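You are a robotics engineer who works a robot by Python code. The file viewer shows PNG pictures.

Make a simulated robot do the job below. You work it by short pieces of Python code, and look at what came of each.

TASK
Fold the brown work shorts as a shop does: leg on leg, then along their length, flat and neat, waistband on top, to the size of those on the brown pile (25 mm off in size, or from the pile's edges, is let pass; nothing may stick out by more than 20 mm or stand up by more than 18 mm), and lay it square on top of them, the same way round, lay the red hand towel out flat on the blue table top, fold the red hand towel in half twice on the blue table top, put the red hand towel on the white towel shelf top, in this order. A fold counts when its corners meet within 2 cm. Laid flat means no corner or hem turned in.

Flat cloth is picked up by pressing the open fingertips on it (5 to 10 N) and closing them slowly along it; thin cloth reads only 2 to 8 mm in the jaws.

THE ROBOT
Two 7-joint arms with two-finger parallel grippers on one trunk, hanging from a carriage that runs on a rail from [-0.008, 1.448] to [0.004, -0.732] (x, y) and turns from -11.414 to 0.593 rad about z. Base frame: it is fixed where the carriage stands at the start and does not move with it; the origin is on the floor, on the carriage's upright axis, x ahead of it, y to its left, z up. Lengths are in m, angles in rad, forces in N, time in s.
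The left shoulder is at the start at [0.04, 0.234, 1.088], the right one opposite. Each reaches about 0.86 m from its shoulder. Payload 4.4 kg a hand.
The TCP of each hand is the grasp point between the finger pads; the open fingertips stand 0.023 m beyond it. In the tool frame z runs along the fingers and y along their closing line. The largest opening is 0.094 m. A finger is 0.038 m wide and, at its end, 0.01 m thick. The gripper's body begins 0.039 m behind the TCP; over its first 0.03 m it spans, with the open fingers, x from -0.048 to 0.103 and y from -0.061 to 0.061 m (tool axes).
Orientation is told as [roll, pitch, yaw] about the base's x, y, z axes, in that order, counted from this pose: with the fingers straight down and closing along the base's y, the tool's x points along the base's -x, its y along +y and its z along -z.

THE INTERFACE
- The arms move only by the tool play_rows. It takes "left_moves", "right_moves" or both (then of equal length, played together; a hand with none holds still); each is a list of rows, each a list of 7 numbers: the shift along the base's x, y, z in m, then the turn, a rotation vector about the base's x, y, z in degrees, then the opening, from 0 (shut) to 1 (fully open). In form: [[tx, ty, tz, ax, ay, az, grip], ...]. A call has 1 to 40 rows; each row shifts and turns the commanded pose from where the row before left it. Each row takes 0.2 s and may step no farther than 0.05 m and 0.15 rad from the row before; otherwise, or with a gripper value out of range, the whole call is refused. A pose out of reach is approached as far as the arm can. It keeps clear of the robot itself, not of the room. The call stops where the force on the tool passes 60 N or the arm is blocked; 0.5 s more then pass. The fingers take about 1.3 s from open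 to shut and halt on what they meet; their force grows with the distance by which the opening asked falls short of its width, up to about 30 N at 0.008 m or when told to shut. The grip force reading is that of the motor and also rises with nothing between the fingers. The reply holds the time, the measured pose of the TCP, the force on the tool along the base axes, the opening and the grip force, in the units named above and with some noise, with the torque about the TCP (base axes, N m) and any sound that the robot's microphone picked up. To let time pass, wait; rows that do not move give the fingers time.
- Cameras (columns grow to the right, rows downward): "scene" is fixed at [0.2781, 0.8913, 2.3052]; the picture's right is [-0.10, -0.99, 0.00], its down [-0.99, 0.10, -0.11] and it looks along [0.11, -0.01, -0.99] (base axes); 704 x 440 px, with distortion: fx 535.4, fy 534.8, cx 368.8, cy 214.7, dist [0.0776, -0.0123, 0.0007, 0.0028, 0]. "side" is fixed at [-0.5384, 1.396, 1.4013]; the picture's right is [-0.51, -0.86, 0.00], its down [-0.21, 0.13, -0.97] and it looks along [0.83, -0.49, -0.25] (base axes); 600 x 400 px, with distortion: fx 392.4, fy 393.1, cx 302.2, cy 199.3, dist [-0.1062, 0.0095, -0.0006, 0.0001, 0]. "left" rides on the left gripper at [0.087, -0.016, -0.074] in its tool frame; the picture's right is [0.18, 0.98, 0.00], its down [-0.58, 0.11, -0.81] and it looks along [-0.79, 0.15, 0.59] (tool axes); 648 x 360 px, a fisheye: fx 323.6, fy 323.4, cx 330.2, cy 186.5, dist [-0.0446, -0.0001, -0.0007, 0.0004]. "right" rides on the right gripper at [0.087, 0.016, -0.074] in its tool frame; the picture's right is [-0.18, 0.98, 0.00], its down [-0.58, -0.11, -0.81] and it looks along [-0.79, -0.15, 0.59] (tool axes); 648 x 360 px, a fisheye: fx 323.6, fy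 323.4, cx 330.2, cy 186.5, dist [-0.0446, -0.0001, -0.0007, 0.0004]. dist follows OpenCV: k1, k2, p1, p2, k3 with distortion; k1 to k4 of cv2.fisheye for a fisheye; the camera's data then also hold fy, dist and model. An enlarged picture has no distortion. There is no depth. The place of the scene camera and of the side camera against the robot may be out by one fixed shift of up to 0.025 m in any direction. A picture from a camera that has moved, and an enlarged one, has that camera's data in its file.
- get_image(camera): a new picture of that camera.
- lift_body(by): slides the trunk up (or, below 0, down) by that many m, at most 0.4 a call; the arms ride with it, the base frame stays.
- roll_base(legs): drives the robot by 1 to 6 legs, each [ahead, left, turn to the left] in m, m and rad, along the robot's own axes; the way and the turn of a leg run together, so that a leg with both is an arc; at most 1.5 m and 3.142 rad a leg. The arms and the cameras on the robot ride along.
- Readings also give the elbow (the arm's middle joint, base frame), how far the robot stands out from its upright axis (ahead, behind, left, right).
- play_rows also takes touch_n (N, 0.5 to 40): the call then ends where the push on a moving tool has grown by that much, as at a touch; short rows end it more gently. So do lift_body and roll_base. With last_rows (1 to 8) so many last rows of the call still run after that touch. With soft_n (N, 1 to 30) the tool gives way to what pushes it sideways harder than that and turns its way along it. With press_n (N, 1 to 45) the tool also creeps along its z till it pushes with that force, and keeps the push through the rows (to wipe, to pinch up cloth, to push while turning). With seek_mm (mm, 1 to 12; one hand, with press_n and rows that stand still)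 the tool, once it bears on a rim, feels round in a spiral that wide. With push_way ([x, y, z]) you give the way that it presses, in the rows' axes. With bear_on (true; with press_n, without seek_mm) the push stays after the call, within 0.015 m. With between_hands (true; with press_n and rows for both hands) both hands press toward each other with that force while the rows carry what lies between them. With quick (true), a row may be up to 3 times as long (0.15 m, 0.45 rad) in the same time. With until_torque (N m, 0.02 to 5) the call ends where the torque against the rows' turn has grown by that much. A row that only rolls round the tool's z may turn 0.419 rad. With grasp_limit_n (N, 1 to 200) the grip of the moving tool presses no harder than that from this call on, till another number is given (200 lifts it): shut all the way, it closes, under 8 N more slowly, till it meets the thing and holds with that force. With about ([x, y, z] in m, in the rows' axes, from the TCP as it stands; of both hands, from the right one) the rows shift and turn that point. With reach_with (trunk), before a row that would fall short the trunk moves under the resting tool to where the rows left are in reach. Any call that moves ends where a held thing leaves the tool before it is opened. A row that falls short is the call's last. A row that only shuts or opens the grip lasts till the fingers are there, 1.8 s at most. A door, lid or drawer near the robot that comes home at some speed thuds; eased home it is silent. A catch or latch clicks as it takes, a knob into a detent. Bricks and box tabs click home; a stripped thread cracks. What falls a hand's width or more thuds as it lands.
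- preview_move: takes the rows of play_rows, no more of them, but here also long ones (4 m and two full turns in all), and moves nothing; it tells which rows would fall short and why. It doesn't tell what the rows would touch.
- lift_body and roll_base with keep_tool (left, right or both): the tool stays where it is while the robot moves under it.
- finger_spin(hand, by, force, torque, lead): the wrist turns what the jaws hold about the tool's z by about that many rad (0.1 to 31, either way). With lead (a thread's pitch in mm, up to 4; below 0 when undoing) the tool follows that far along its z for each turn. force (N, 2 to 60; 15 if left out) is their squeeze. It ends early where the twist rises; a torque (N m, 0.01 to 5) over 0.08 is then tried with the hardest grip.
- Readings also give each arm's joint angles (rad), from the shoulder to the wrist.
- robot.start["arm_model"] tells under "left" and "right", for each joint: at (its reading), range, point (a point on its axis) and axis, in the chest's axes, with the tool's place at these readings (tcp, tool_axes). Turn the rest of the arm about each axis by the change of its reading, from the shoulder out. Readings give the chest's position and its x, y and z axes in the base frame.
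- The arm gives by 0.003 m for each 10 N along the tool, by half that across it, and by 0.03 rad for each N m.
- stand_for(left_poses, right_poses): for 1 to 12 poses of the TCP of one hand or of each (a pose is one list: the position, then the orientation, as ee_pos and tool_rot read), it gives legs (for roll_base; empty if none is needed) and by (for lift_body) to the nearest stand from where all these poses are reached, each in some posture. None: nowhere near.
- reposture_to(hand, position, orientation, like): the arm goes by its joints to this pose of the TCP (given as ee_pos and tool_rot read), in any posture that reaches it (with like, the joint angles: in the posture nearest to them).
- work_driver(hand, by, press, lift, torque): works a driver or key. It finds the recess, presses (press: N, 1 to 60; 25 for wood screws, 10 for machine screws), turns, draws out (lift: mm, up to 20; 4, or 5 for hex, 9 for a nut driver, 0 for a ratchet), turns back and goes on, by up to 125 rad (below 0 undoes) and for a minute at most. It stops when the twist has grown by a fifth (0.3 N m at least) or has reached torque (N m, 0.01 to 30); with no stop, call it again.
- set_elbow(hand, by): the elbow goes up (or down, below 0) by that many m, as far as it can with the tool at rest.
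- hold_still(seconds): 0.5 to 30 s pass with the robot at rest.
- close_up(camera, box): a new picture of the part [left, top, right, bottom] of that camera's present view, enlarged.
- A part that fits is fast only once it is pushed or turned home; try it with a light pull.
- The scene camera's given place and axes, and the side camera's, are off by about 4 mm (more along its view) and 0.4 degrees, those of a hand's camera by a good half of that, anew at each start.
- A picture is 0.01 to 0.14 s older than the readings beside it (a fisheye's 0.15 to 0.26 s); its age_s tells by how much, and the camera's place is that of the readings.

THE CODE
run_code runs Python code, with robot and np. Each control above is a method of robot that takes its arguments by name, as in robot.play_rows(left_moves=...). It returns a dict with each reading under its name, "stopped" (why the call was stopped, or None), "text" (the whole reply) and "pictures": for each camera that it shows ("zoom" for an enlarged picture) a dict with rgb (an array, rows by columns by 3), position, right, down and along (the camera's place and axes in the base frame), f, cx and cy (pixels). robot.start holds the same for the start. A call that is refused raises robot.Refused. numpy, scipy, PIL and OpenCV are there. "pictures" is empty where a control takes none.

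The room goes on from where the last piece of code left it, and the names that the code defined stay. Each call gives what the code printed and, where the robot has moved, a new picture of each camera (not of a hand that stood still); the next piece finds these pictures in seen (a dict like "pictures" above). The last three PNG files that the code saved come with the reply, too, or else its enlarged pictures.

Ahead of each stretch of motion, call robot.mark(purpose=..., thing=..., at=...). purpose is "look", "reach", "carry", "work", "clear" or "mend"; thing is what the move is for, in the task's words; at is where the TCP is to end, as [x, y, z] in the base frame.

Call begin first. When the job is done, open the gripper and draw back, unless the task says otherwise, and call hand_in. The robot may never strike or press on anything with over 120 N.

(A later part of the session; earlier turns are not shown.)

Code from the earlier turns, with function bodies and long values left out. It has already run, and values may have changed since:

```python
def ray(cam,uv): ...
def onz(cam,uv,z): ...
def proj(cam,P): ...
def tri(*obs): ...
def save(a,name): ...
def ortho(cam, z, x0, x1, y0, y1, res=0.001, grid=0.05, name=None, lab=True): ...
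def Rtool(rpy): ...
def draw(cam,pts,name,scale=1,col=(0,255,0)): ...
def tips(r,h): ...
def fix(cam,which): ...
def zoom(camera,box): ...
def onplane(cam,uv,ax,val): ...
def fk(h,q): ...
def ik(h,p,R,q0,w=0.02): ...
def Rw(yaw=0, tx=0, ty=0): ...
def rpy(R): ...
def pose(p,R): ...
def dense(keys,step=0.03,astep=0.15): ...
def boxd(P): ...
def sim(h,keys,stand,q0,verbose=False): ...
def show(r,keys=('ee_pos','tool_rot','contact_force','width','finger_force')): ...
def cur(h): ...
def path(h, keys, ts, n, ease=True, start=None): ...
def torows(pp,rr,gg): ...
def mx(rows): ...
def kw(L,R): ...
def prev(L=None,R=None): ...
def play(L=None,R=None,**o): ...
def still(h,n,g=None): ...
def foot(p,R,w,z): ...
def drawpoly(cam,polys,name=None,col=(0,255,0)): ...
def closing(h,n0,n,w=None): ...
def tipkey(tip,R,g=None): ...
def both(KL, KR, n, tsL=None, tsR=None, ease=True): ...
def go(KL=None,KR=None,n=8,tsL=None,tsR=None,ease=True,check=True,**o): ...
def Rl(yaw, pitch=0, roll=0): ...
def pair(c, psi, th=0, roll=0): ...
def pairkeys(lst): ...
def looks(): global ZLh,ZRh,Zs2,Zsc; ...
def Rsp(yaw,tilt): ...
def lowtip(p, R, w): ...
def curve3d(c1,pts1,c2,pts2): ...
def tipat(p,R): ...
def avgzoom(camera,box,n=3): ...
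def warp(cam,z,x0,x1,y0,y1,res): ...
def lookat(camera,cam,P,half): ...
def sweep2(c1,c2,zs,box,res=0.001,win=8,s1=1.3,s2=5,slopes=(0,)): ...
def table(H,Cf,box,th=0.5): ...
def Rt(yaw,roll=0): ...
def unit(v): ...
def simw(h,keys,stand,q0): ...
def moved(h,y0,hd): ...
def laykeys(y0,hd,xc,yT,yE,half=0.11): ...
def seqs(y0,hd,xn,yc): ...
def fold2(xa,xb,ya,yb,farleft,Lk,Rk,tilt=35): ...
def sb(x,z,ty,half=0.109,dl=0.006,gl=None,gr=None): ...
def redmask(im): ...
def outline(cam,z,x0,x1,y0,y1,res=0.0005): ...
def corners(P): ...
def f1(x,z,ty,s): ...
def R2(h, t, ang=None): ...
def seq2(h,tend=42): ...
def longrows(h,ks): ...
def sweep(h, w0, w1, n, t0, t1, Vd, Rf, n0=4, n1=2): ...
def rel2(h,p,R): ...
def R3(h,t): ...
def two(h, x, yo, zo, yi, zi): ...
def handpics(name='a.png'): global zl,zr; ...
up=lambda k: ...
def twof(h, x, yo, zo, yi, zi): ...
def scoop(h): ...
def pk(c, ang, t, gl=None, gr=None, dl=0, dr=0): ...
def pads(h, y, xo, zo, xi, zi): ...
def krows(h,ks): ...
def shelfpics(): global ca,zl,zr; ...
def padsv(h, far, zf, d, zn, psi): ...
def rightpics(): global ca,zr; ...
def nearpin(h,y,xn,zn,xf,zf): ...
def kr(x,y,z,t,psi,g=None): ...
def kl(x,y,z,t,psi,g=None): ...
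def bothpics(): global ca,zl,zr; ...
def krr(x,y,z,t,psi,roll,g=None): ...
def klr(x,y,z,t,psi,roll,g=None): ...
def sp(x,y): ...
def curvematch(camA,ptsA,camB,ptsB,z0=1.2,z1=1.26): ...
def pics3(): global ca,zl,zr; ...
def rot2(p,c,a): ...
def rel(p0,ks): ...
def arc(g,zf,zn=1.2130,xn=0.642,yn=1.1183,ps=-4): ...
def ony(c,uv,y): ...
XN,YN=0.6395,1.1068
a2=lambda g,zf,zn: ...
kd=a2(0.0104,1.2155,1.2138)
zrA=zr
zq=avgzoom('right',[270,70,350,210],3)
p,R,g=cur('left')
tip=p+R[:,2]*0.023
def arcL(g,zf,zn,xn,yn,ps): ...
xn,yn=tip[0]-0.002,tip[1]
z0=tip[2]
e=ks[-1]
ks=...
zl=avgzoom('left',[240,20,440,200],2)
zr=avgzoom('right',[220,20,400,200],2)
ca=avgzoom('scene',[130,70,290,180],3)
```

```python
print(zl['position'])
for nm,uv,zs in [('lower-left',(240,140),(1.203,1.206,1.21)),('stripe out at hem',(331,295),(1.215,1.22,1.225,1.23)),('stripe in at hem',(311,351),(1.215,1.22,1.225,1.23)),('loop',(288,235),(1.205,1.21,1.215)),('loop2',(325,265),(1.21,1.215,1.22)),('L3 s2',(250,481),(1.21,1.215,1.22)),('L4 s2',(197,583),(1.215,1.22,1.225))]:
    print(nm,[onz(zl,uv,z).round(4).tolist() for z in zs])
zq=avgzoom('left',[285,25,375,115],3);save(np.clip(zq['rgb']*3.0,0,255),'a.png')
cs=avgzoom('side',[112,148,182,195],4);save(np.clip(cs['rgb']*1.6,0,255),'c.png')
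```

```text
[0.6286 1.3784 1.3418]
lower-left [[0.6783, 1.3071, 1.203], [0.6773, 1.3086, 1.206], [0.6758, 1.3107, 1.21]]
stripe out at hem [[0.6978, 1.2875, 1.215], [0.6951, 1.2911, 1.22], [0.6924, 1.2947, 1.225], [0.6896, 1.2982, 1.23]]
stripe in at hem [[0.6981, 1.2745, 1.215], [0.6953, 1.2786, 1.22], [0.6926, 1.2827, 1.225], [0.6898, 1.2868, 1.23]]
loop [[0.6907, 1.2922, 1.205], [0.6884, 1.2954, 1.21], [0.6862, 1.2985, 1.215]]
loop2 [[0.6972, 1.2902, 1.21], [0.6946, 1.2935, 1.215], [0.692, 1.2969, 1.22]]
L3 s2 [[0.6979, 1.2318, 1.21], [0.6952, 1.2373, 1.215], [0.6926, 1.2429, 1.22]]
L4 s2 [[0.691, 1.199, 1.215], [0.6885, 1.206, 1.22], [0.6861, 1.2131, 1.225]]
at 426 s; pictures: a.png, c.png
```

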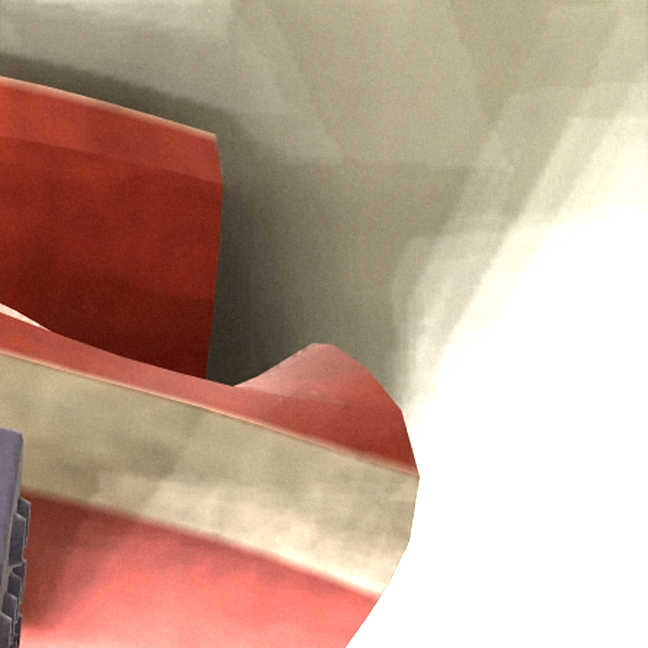

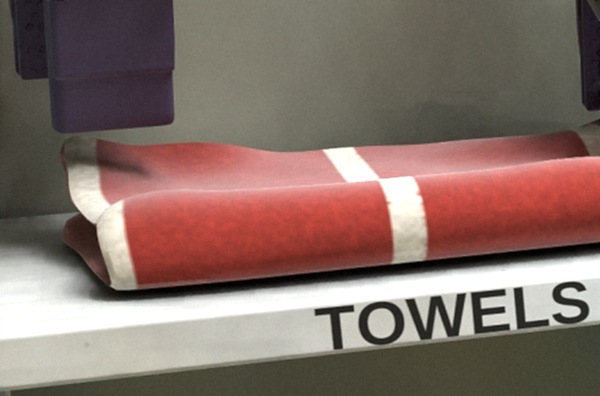

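```python
print('stripe in',tri((zl,(311,351)),(cs,(97,139))),'stripe out',tri((zl,(331,295)),(cs,(68,138))))
print('L4 s2',tri((zl,(197,583)),(cs,(322,150))))
print('lower-left',tri((zl,(240,140)),(cs,(80,213))),proj(cs,(0.677,1.309,1.206)),proj(cs,(0.677,1.316,1.206)))
```

```text
stripe in (array([0.689 , 1.29  , 1.2298]), [0.0026, 0.0026]) stripe out (array([0.6891, 1.3001, 1.23  ]), [0.0015, 0.0015])
L4 s2 (array([0.6859, 1.2152, 1.2216]), [0.004, 0.004])
lower-left (array([0.679 , 1.3037, 1.2025]), [0.0028, 0.0028]) [[ 55.6082 209.5452]] [[ 33.7426 211.3745]]
at 426 s; pictures: none, as the robot has not moved
```

```python
robot.mark(purpose='mend',thing='red hand towel',at=[0.66,1.318,1.227])
pR,RR,gR=cur('right')
KL=[klr(0.668,1.316,1.246,10,4,0,0.012),klr(0.662,1.324,1.228,6,2,2,0.0),klr(0.662,1.323,1.212,5,2,2,0.0),klr(0.662,1.3185,1.2105,5,2,2,0.0),klr(0.662,1.3185,1.2040,5,2,2,0.0)]
KR=[(pR+[0,0.001,0.022],RR,0.056),krr(0.680,1.122,1.250,17,-3,0,0.025),krr(0.696,1.136,1.246,20,-2,0,0.0),krr(0.697,1.138,1.240,20,-2,0,0.0)]
print([(KR[-1][0]+KR[-1][1]@np.array(q)).round(4) for q in[(-0.02,-0.061,-0.039),(0.02,-0.061,-0.039)]])
r=go(KL,KR,n=18,tsL=[0.25,0.48,0.68,0.83,1],tsR=[0.28,0.55,0.85,1])
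zl=avgzoom('left',[220,20,420,200],2);save(np.clip(zl['rgb']*2.0,0,255),'a.png')
zr=avgzoom('right',[270,0,470,180],2);save(np.clip(zr['rgb']*1.5,0,255),'b.png')
ca=avgzoom('scene',[130,70,290,180],3);ortho(ca,1.208,0.50,0.74,1.06,1.36,res=0.0004,grid=0.01,name='c.png')
```

```text
[array([0.7338, 1.1567, 1.3191]), array([0.7324, 1.1168, 1.3191])]
t 430.5 stopped None
  left [0.6604, 1.3175, 1.2318] [0.091, 0.031, -1.539] [-1.8, 0.7, 10.3] 0.0 23.5 q [1.236, 0.237, -1.3, 1.023, 1.11, -1.513, -0.794] el [0.386, 1.51, 1.409]
  right [0.6889, 1.1383, 1.2595] [-0.349, 0.007, 1.538] [-1.4, -1.6, 1.5] 0.0 23.4 q [1.613, 0.204, -2.033, 1.098, 1.504, -0.99, -0.552] el [0.406, 0.935, 1.525]
  base [-0.0075, 1.2186, 0.001] chest [-0.0064, 1.2171, 1.5233]
   ["left joints allow a turn about the tool's z of: [2.269, -4.538]", "right joints allow a turn about the tool's z of: [3.491, -2.443]"]
at 431 s; pictures: scene, right, left, side, a.png, b.png, c.png
```

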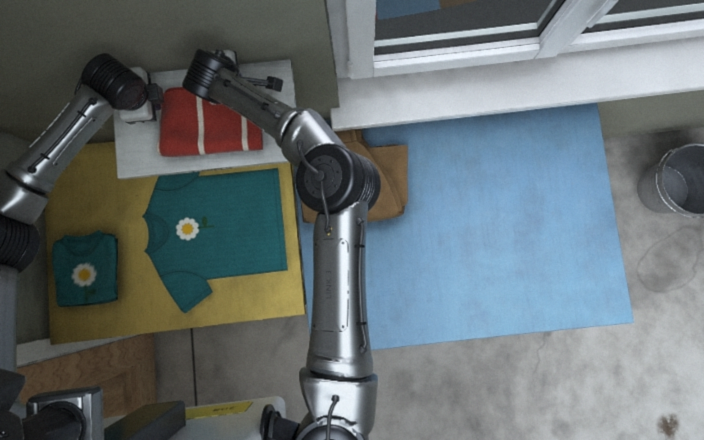

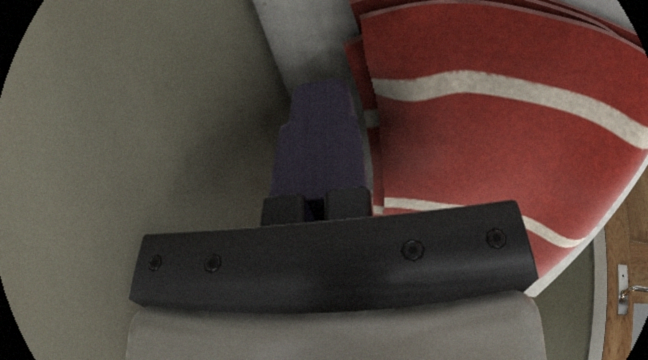

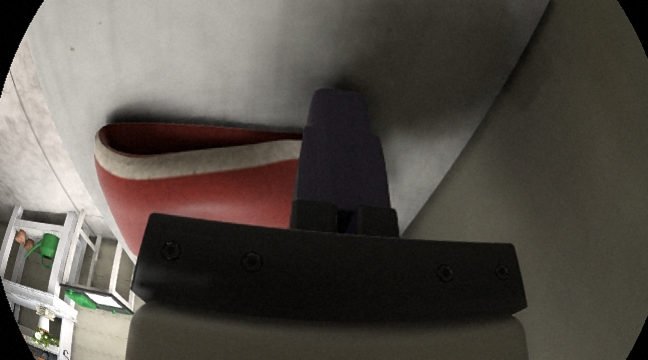

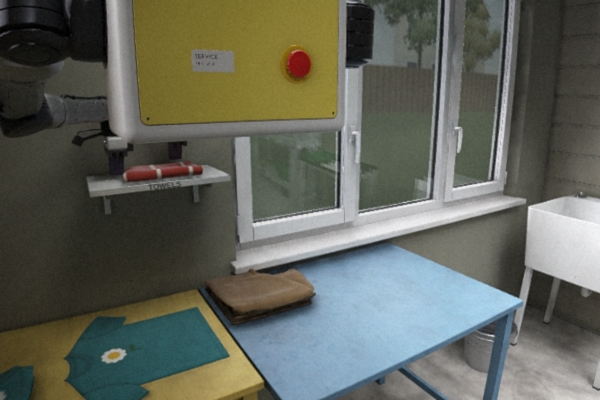

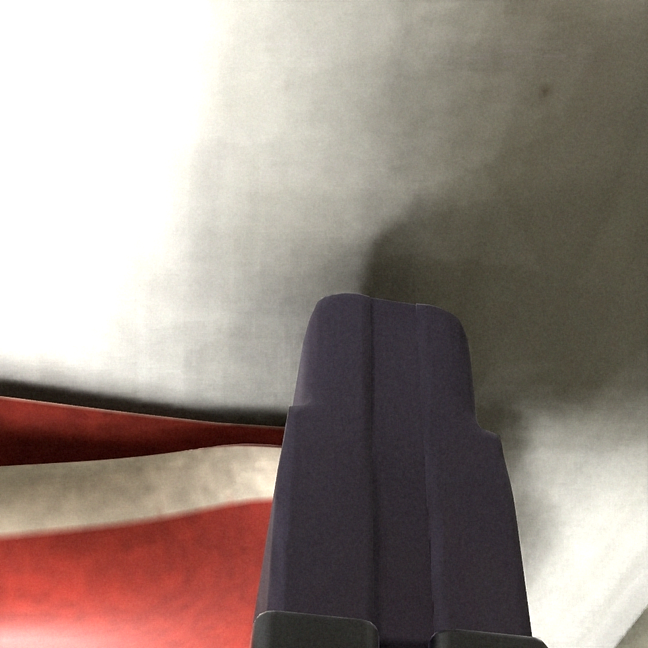

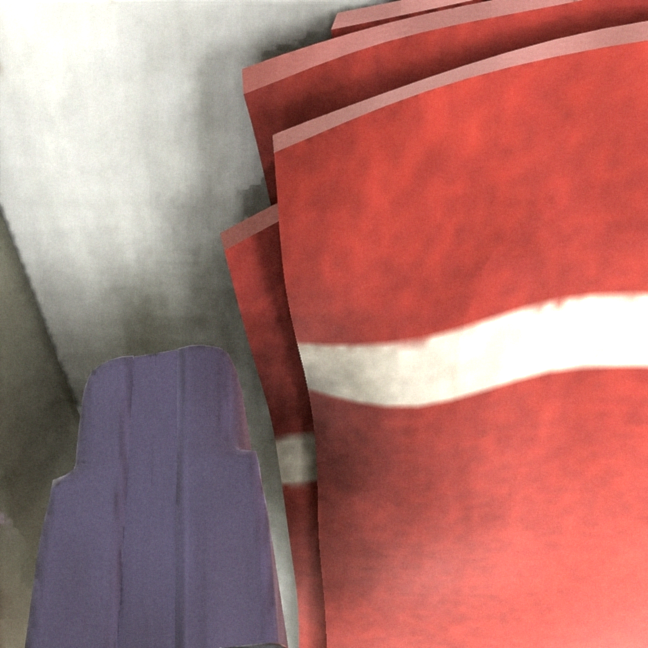

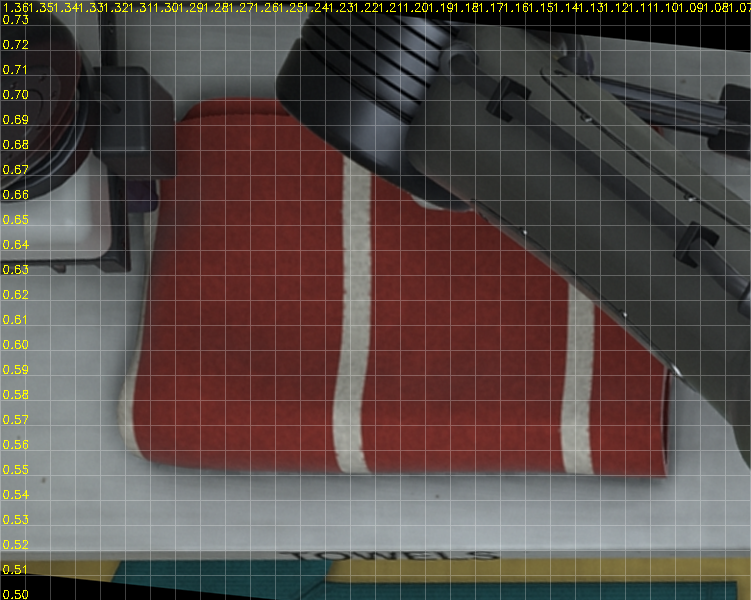

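```python
print(zr['position'])
for nm,ua,ub in[('L1',(324,262),(331,31)),('L2',(250,343),(244,95)),('L3',(267,469),(224,250)),('L4',(286,392),(274,152)),('L3 s a',(351,580),(275,437)),('L3 s b',(367,615),(283,485)),('L4 s a',(343,519),(297,343)),('L4 s b',(363,550),(309,392))]:print(nm,tri((zrA,ua),(zr,ub)))
cb=avgzoom('scene',[145,75,205,113],5);save(np.clip(cb['rgb']*2.0,0,255),'a.png')
cs=avgzoom('side',[108,148,188,195],4);save(np.clip(cs['rgb']*1.6,0,255),'c.png')
```

```text
[0.6449 1.0535 1.3239]
L1 (array([0.6774, 1.093 , 1.2078]), [0.0001, 0.0001])
L2 (array([0.6836, 1.0934, 1.2227]), [0.0003, 0.0003])
L3 (array([0.6854, 1.108 , 1.2302]), [0.0012, 0.0012])
L4 (array([0.6793, 1.0982, 1.2265]), [0.0005, 0.0005])
L3 s a (array([0.6875, 1.1463, 1.22  ]), [0.0007, 0.0007])
L3 s b (array([0.6879, 1.1577, 1.2194]), [0.0005, 0.0005])
L4 s a (array([0.68  , 1.1241, 1.2255]), [0.0004, 0.0004])
L4 s b (array([0.6798, 1.1334, 1.224 ]), [0.0001, 0.0001])
at 431 s; pictures: a.png, c.png
```

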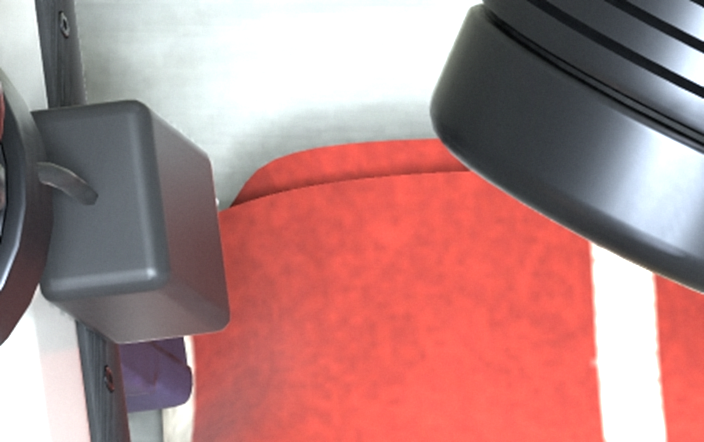

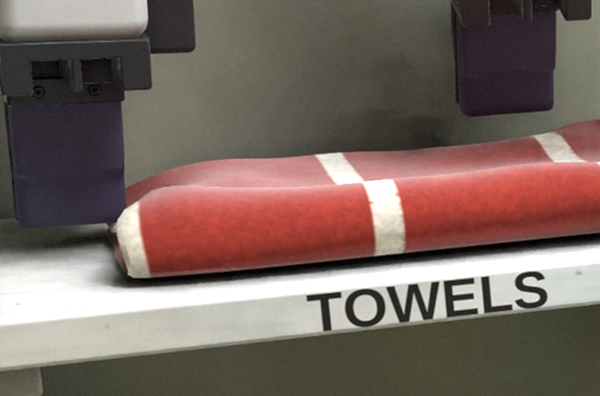

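```python
for nm,uv,zs in [('L1 top',(331,31),(1.2015,1.204,1.207)),('L1 bot',(336,14),(1.1975,1.2,1.203)),('L2 top',(244,95),(1.207,1.211,1.215)),('L3 top',(224,250),(1.211,1.214,1.218,1.222)),('L4 top',(274,152),(1.216,1.22,1.224)),('L3 stripe',(275,437),(1.21,1.214,1.218)),('L3 stripe b',(283,485),(1.21,1.214,1.218)),('L4 stripe',(297,343),(1.214,1.218,1.222)),('L4 stripe b',(309,392),(1.214,1.218,1.222))]:
    print(nm,[onz(zr,uv,z).round(4).tolist() for z in zs])
print('L4 stripe via side',tri((zr,(297,343)),(cs,(556,134))),tri((zr,(309,392)),(cs,(531,136))))
cs2=avgzoom('side',[170,152,215,182],5);save(np.clip(cs2['rgb']*1.7,0,255),'c.png')
```

```text
L1 top [[0.6792, 1.0951, 1.2015], [0.6785, 1.0943, 1.204], [0.6777, 1.0932, 1.207]]
L1 bot [[0.6795, 1.0947, 1.1975], [0.6789, 1.0938, 1.2], [0.678, 1.0929, 1.203]]
L2 top [[0.6899, 1.0994, 1.207], [0.6883, 1.0978, 1.211], [0.6868, 1.0963, 1.215]]
L3 top [[0.695, 1.1185, 1.211], [0.6936, 1.1167, 1.214], [0.6919, 1.1144, 1.218], [0.6901, 1.1121, 1.222]]
L4 top [[0.6835, 1.1027, 1.216], [0.6821, 1.1009, 1.22], [0.6807, 1.099, 1.224]]
L3 stripe [[0.6923, 1.1549, 1.21], [0.6906, 1.1513, 1.214], [0.6889, 1.1477, 1.218]]
L3 stripe b [[0.6923, 1.1667, 1.21], [0.6906, 1.1628, 1.214], [0.6889, 1.1588, 1.218]]
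L4 stripe [[0.6844, 1.1321, 1.214], [0.683, 1.1292, 1.218], [0.6815, 1.1264, 1.222]]
L4 stripe b [[0.6834, 1.1413, 1.214], [0.682, 1.1381, 1.218], [0.6806, 1.1349, 1.222]]
L4 stripe via side (array([0.6793, 1.1211, 1.2232]), [0.0038, 0.0038]) (array([0.679 , 1.131 , 1.2227]), [0.0028, 0.0028])
at 431 s; pictures: c.png
```

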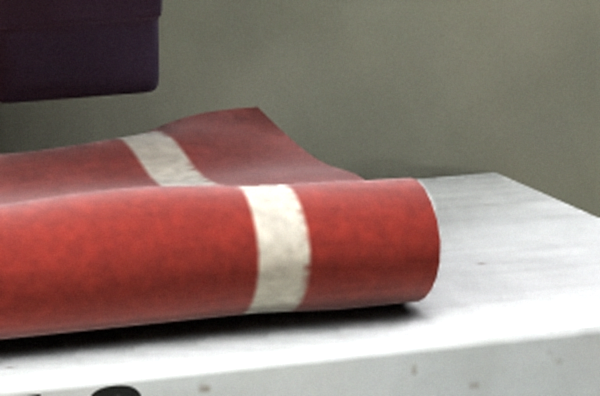

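```python
p,R,g=cur('right');tip=p+R[:,2]*0.023;print(tip)
for s in(0.019,-0.019):
    P=tip+R[:,1]*0.008+R[:,0]*s;print(P.round(4),proj(cs2,P).round(),proj(cs,P).round())
print(tri((zr,(274,152)),(cs2,(258,107))),tri((zr,(297,343)),(cs2,(160,131))))
```

```text
[0.6968 1.1379 1.2379]
[0.6886 1.1191 1.2353] [[144.  70.]] [[546.  98.]]
[0.6899 1.1571 1.235 ] [[-21.  82.]] [[455. 105.]]
(array([0.6792, 1.0965, 1.2264]), [0.0014, 0.0014]) (array([0.6793, 1.1213, 1.2238]), [0.0032, 0.0032])
at 431 s; pictures: none, as the robot has not moved
```

```python
k=krr(0.6945,1.135,1.2105,19,-2,0,0.0)
robot.mark(purpose='mend',thing='red hand towel',at=[float(x) for x in k[0]])
r=go(None,[krr(0.695,1.136,1.226,19,-2,0,0.0),k],n=8,tsR=[0.45,1])
zr=avgzoom('right',[290,20,450,180],2);save(np.clip(zr['rgb']*1.7,0,255),'b.png')
cs2=avgzoom('side',[170,152,215,182],5);save(np.clip(cs2['rgb']*1.7,0,255),'c.png')
```

```text
t 432.4 stopped None
  left [0.6604, 1.3175, 1.2318] [0.091, 0.031, -1.539] [-1.3, -0.2, 10.4] 0.0 23.5 q [1.241, 0.239, -1.306, 1.026, 1.117, -1.513, -0.791] el [0.386, 1.511, 1.409]
  right [0.6876, 1.1346, 1.2335] [-0.333, -0.004, 1.538] [-0.8, -0.7, 1.6] 0.0 23.4 q [1.583, 0.197, -2.061, 1.072, 1.525, -0.949, -0.565] el [0.406, 0.937, 1.511]
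  base [-0.0075, 1.2186, 0.001] chest [-0.0063, 1.2171, 1.5213]
   ["right joints allow a turn about the tool's z of: [3.491, -2.443]"]
at 432 s; pictures: scene, right, side, b.png, c.png
```

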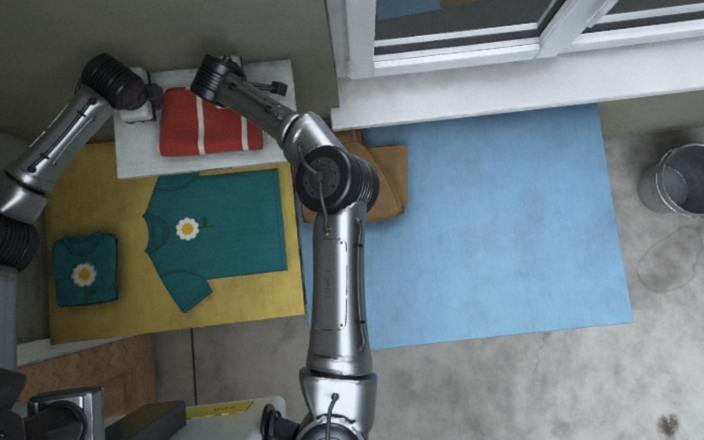

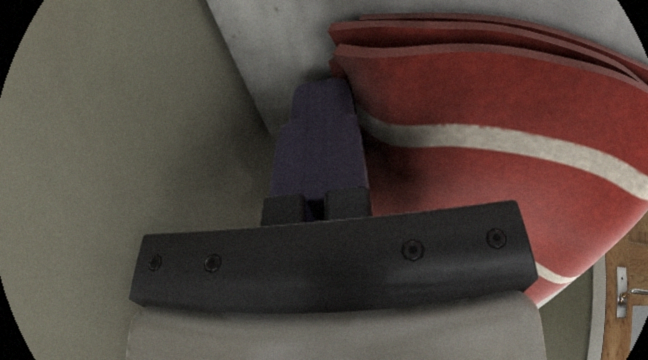

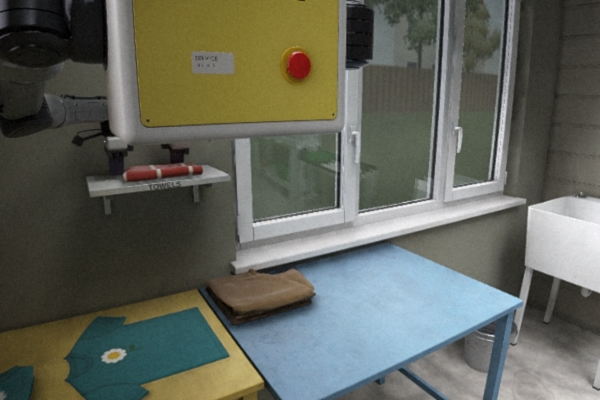

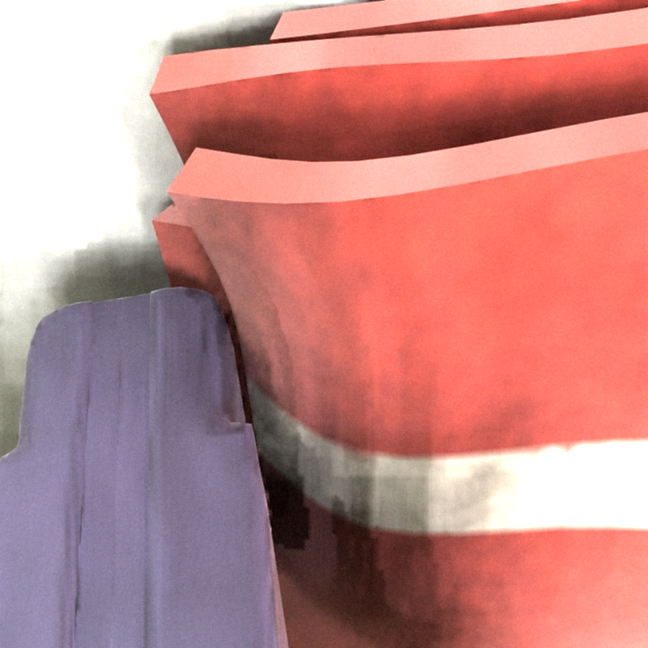

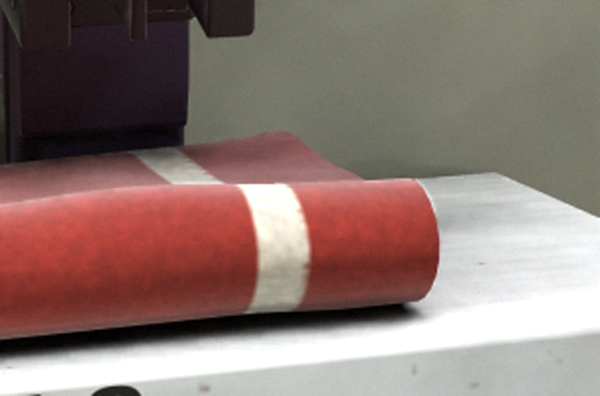

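```python
for nm,uv,zs in [('L1 top',(271,39),(1.2015,1.204)),('L1 bot',(283,12),(1.1975,1.2)),('L2 top',(150,94),(1.204,1.207,1.211)),('L3 top',(152,223),(1.207,1.209,1.211,1.214)),('L3 hem',(171,286),(1.207,1.209)),('L4 top',(168,194),(1.214,1.218,1.222)),('L4 hem',(245,375),(1.21,1.213,1.216))]:
    print(nm,[onz(zr,uv,z).round(4).tolist() for z in zs])
p,R,g=cur('right');tip=p+R[:,2]*0.023;print(tip)
for s in(0.019,0,-0.019):
    P=tip+R[:,1]*0.008+R[:,0]*s;print(P.round(4),proj(zr,P).round())
```

```text
L1 top [[0.6778, 1.094, 1.2015], [0.677, 1.0928, 1.204]]
L1 bot [[0.6778, 1.0936, 1.1975], [0.677, 1.0925, 1.2]]
L2 top [[0.6892, 1.0969, 1.204], [0.6878, 1.0954, 1.207], [0.6859, 1.0934, 1.211]]
L3 top [[0.6907, 1.1082, 1.207], [0.6897, 1.1069, 1.209], [0.6886, 1.1056, 1.211], [0.6871, 1.1036, 1.214]]
L3 hem [[0.6903, 1.1155, 1.207], [0.6893, 1.114, 1.209]]
L4 top [[0.6849, 1.1008, 1.214], [0.6829, 1.0983, 1.218], [0.681, 1.0958, 1.222]]
L4 hem [[0.6827, 1.1242, 1.21], [0.6814, 1.1217, 1.213], [0.6801, 1.1191, 1.216]]
[0.6951 1.1344 1.2118]
[0.6869 1.1157 1.2091] [[195. 301.]]
[0.6876 1.1347 1.2091] [[221. 440.]]
[0.6882 1.1537 1.2092] [[242. 549.]]
at 432 s; pictures: none, as the robot has not moved
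```

```python
robot.mark(purpose='mend',thing='red hand towel',at=[0.687,1.124,1.23])
Rr=[[-0.0005,0,-0.002,0,0,0,0],[-0.0003,0,-0.0015,0,0,0,0],[0,0,0,0,0,0,0]]+[[0,-0.0021,0,0,0,0,0]]*5+[[0]*7]*2
r=play(None,Rr)
zr=avgzoom('right',[290,20,450,180],2);save(np.clip(zr['rgb']*1.5,0,255),'b.png')
cb=avgzoom('scene',[145,75,205,113],5);save(np.clip(cb['rgb']*2.0,0,255),'a.png')
```

```text
t 434.5 stopped None
  left [0.6605, 1.3174, 1.2319] [0.091, 0.031, -1.539] [-1.5, -0.6, 9.8] 0.0 23.6 q [1.239, 0.239, -1.306, 1.026, 1.117, -1.513, -0.792] el [0.386, 1.511, 1.409]
  right [0.6864, 1.1253, 1.2312] [-0.335, -0.005, 1.539] [-0.3, 2.0, 3.0] 0.0 23.7 q [1.581, 0.22, -2.059, 1.093, 1.515, -0.941, -0.565] el [0.405, 0.928, 1.511]
  base [-0.0075, 1.2186, 0.001] chest [-0.0062, 1.2172, 1.5213]
   ["right joints allow a turn about the tool's z of: [3.491, -2.443]"]
at 435 s; pictures: scene, right, side, b.png, a.png
```

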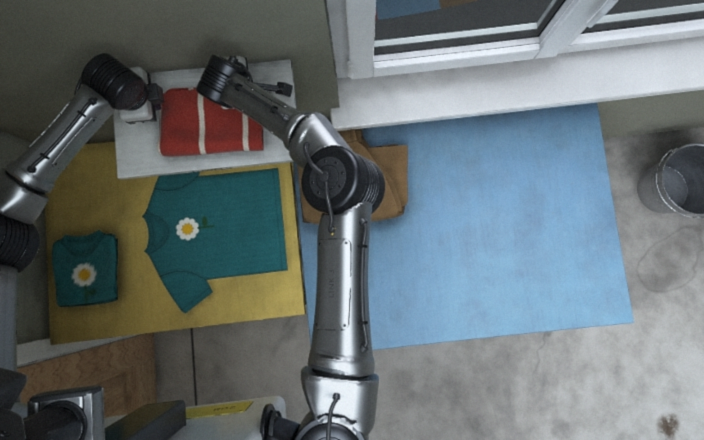

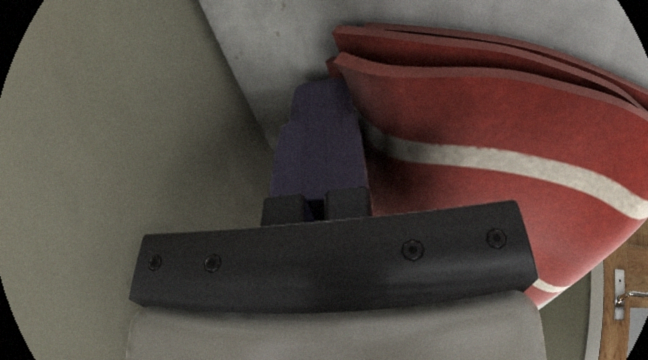

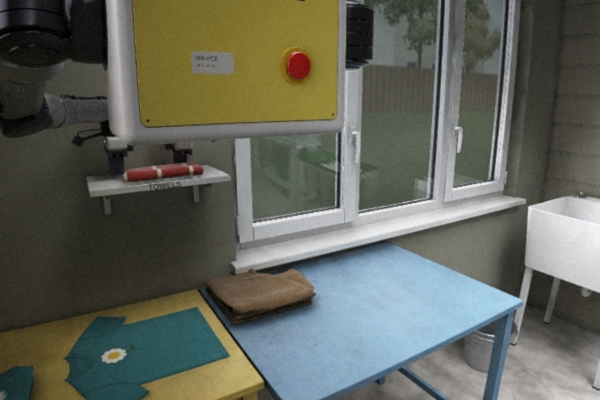

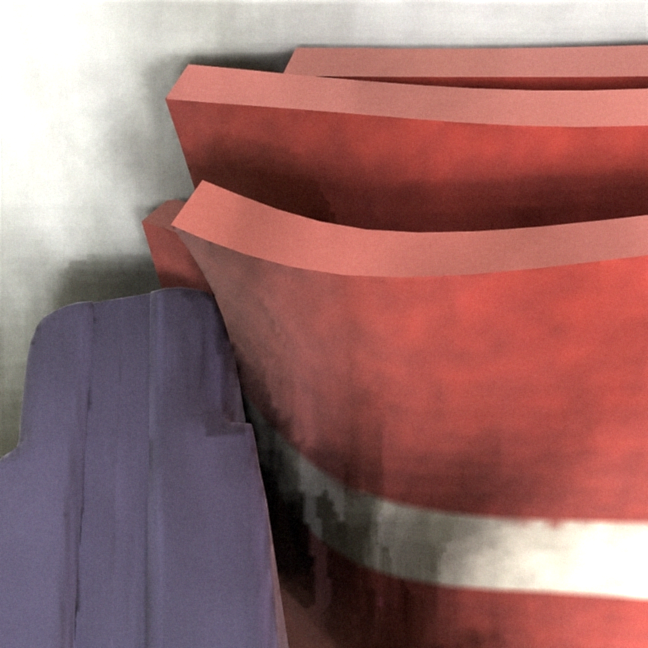

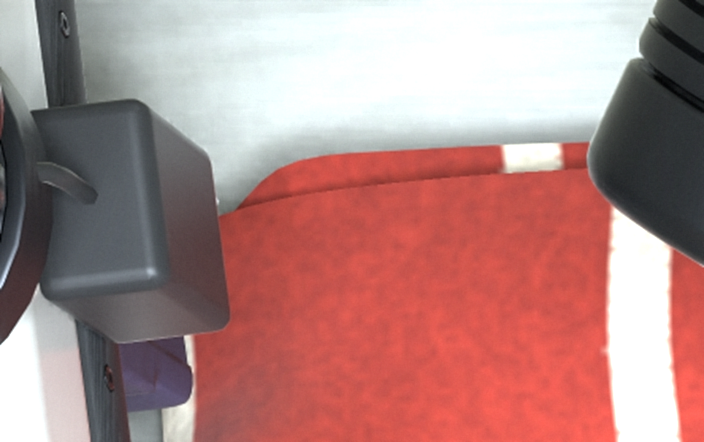

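```python
for nm,uv,zs in [('L1 bot',(297,47),(1.1975,1.2)),('L2 top',(165,98),(1.203,1.205,1.207)),('L3 top',(142,223),(1.205,1.207,1.209)),('L4 top',(172,226),(1.211,1.214,1.218))]:
    print(nm,[onz(zr,uv,z).round(4).tolist() for z in zs])
print('L3 s2',onz(cb,(532,145),1.215).round(4),'L4 s2',onz(cb,(640,250),1.222).round(4),'loop',onz(cb,(262,178),1.215).round(4))
ca=avgzoom('scene',[130,70,290,180],3);ortho(ca,1.208,0.50,0.74,1.06,1.36,res=0.0004,grid=0.01,name='c.png')
zl=avgzoom('left',[200,60,400,220],2);save(np.clip(zl['rgb']*2.0,0,255),'a.png')
```

```text
L1 bot [[0.6751, 1.0865, 1.1975], [0.6743, 1.0853, 1.2]]
L2 top [[0.6862, 1.0876, 1.203], [0.6853, 1.0865, 1.205], [0.6844, 1.0855, 1.207]]
L3 top [[0.6906, 1.0989, 1.205], [0.6896, 1.0975, 1.207], [0.6885, 1.0962, 1.209]]
L4 top [[0.6845, 1.0952, 1.211], [0.6831, 1.0933, 1.214], [0.6811, 1.0906, 1.218]]
L3 s2 [0.6946 1.2299 1.215 ] L4 s2 [0.6703 1.2098 1.222 ] loop [0.6935 1.2791 1.215 ]
at 435 s; pictures: c.png, a.png
```

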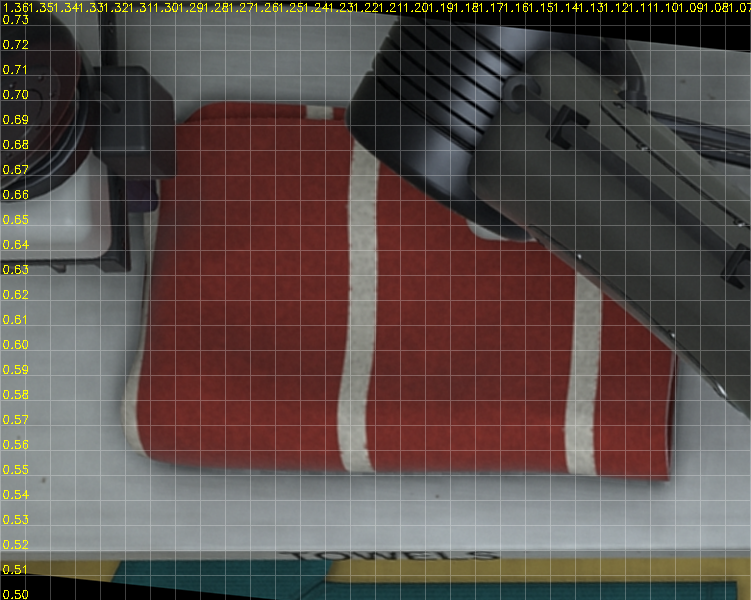

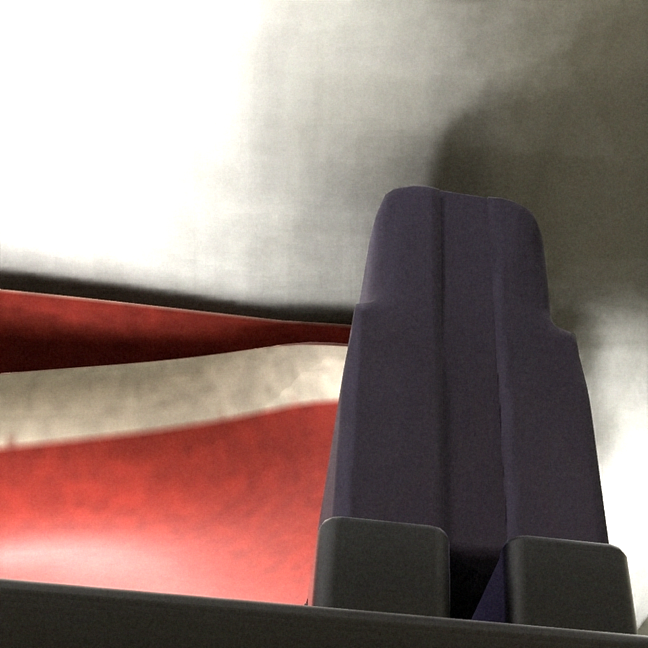

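```python
robot.mark(purpose='mend',thing='red hand towel',at=[0.686,1.117,1.232])
Rr=[[0,-0.0005,0.0008,0,0,0,0]]+[[-0.0002,-0.0016,0,0,0,0,0]]*5+[[0]*7]*2
r=play(None,Rr)
zr=avgzoom('right',[290,20,450,180],2);save(np.clip(zr['rgb']*1.5,0,255),'b.png')
ca=avgzoom('scene',[130,70,290,180],3);ortho(ca,1.208,0.50,0.74,1.06,1.36,res=0.0004,grid=0.01,name='c.png')
```

```text
t 436.2 stopped None
  left [0.6605, 1.3172, 1.2319] [0.091, 0.03, -1.539] [-1.3, -0.3, 9.8] 0.0 23.5 q [1.239, 0.239, -1.306, 1.026, 1.117, -1.513, -0.792] el [0.386, 1.511, 1.409]
  right [0.6858, 1.1155, 1.231] [-0.333, -0.005, 1.538] [-0.8, 1.7, 1.3] 0.0 23.5 q [1.583, 0.243, -2.059, 1.108, 1.51, -0.939, -0.571] el [0.404, 0.92, 1.511]
  base [-0.0075, 1.2186, 0.001] chest [-0.0063, 1.2171, 1.5213]
   ["right joints allow a turn about the tool's z of: [3.491, -2.443]"]
at 436 s; pictures: scene, right, side, b.png, c.png
```

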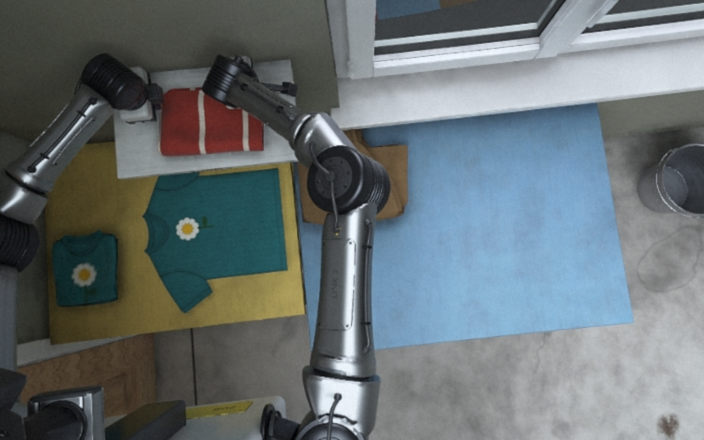

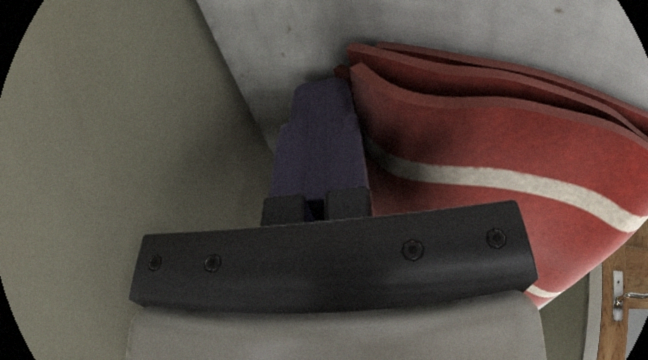

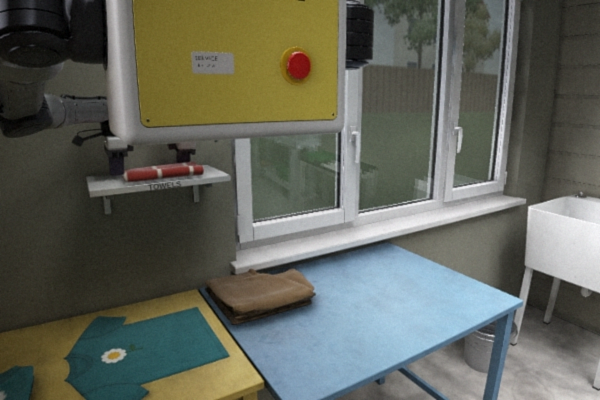

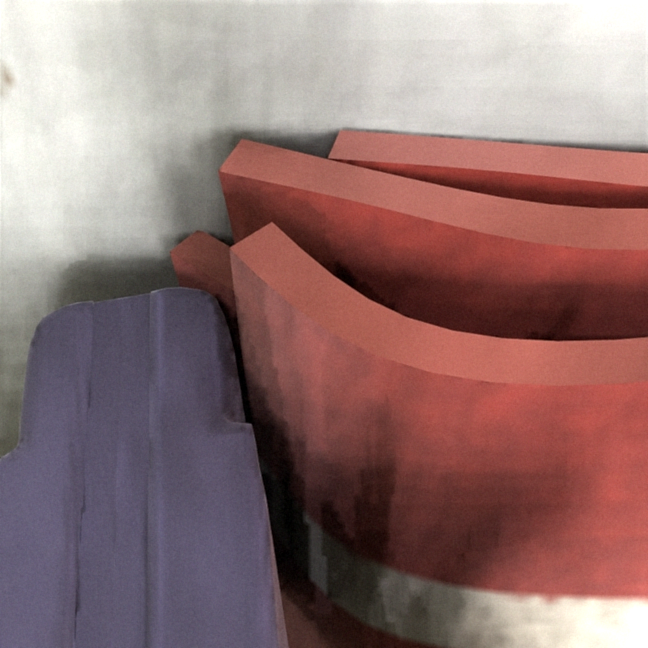

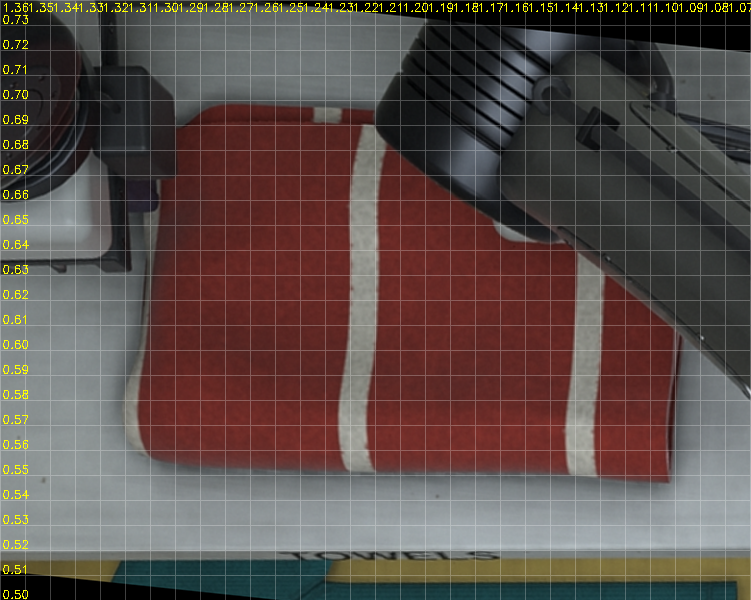

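```python
for nm,uv,zs in [('L1 bot',(341,129),(1.1975,1.2)),('L2 top',(220,171),(1.202,1.204,1.206)),('L3 top',(170,253),(1.203,1.205,1.207)),('L4 top',(230,248),(1.208,1.211,1.214))]:
    print(nm,[onz(zr,uv,z).round(4).tolist() for z in zs])
```

```text
L1 bot [[0.671, 1.0842, 1.1975], [0.6702, 1.0828, 1.2]]
L2 top [[0.6818, 1.0854, 1.202], [0.6809, 1.0842, 1.204], [0.6801, 1.083, 1.206]]
L3 top [[0.6884, 1.0936, 1.203], [0.6874, 1.0922, 1.205], [0.6864, 1.0908, 1.207]]
L4 top [[0.6797, 1.0896, 1.208], [0.6784, 1.0875, 1.211], [0.6771, 1.0855, 1.214]]
at 436 s; pictures: none, as the robot has not moved
```

```python
robot.mark(purpose='clear',thing='red hand towel',at=[0.668,1.335,1.27])
L=[[0,0,0.001,0,0,0,0],[0,0.001,0.003,0,0,0,0],[0,0.003,0.003,0,0,0,0],[0,0.005,0.004,0,0,0,0],[0.002,0.005,0.010,0,-1,0,0],[0.003,0.003,0.012,0,-2,0,0],[0.003,0.001,0.008,0,-1,0,0]]
Rr=[[0,0.0015,0,0,0,0,0]]*2+[[0]*7]*5
r=play(L,Rr)
zl=avgzoom('left',[200,60,440,260],2);save(np.clip(zl['rgb']*2.0,0,255),'a.png')
cb=avgzoom('scene',[145,75,205,113],5);save(np.clip(cb['rgb']*2.0,0,255),'b.png')
cs=avgzoom('side',[112,152,172,192],4);save(np.clip(cs['rgb']*1.6,0,255),'c.png')
```

```text
t 438.2 stopped None
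  left [0.6679, 1.3355, 1.2679] [0.161, 0.028, -1.534] [-0.6, -1.7, -1.5] 0.0 23.4 q [1.276, 0.3, -1.283, 1.112, 1.096, -1.525, -0.775] el [0.386, 1.534, 1.423]
  right [0.685, 1.1181, 1.2308] [-0.333, -0.003, 1.538] [-0.5, -0.6, 2.0] 0.0 23.6 q [1.583, 0.236, -2.058, 1.105, 1.508, -0.942, -0.567] el [0.404, 0.922, 1.511]
  base [-0.0075, 1.2186, 0.001] chest [-0.0067, 1.2168, 1.5213]
   ["left joints allow a turn about the tool's z of: [2.269, -4.538]", "right joints allow a turn about the tool's z of: [3.491, -2.443]"]
at 438 s; pictures: scene, left, side, a.png, b.png, c.png
```

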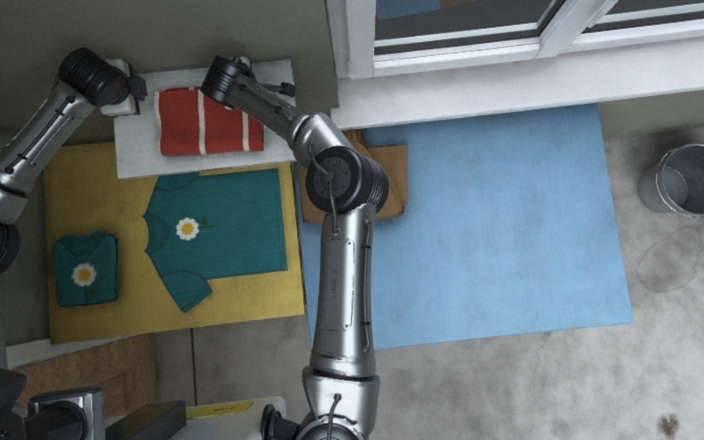

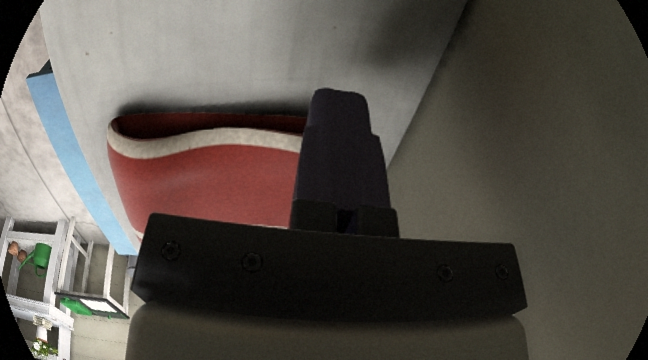

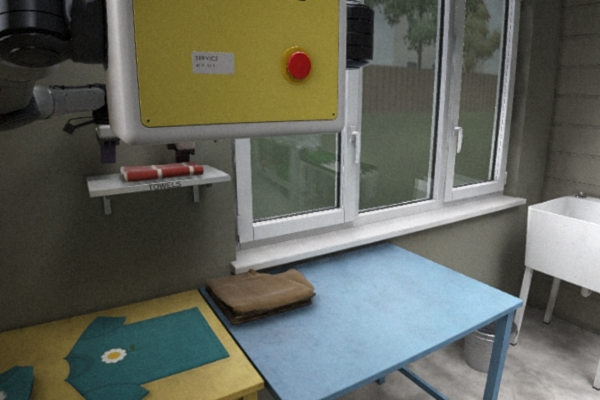

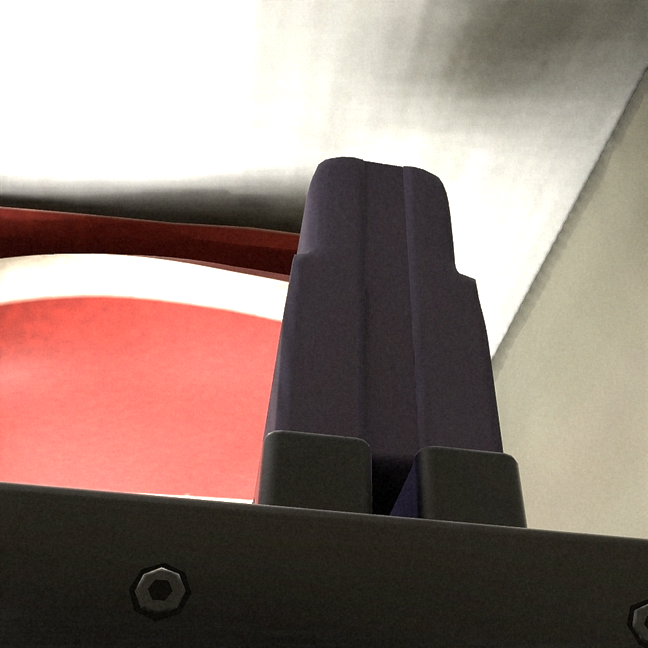

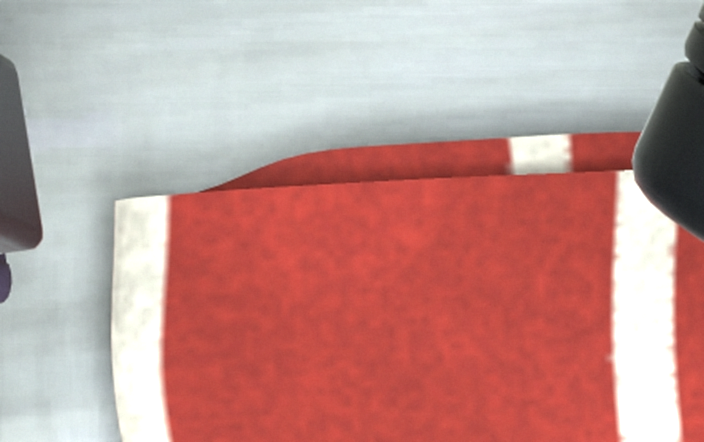

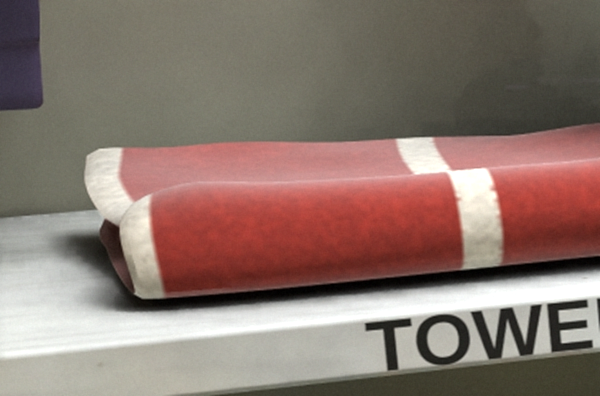

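```python
print('upper-left',tri((cb,(116,201)),(cs,(88,153))),tri((cb,(170,196)),(cs,(123,148))))
p,R,g=cur('left');tip=p+R[:,2]*0.023
P=tip-R[:,1]*0.008-R[:,0]*0.019;print('finger corner',P.round(4),proj(cs,P).round(),'seen (42,106)',proj(cb,P).round())
print('lower edge',[onz(zl,(298,235),z).round(4) for z in(1.204,1.208,1.212)],'upper',[onz(zl,(288,283),z).round(4) for z in(1.22,1.225,1.23)])
for z in(1.206,1.21):
    for y in(1.30,1.305,1.31):print(z,y,proj(cs,(0.676,y,z)).round())
ca=avgzoom('scene',[130,70,290,180],3);ortho(ca,1.208,0.50,0.74,1.06,1.36,res=0.0004,grid=0.01,name='c.png')
```

```text
upper-left (array([0.6892, 1.3015, 1.2207]), [0.002, 0.002]) (array([0.6888, 1.2915, 1.2214]), [0.002, 0.002])
finger corner [0.6644 1.317  1.2434] [[24. 91.]] seen (42,106) [[ -2. 305.]]
lower edge [array([0.6732, 1.3   , 1.204 ]), array([0.6721, 1.3035, 1.208 ]), array([0.6711, 1.3069, 1.212 ])] upper [array([0.669 , 1.2999, 1.22  ]), array([0.6677, 1.3048, 1.225 ]), array([0.6664, 1.3096, 1.23  ])]
1.206 1.3 [[ 97. 204.]]
1.206 1.305 [[ 79. 206.]]
1.206 1.31 [[ 61. 207.]]
1.21 1.3 [[ 95. 191.]]
1.21 1.305 [[ 77. 193.]]
1.21 1.31 [[ 59. 194.]]
at 438 s; pictures: c.png
```

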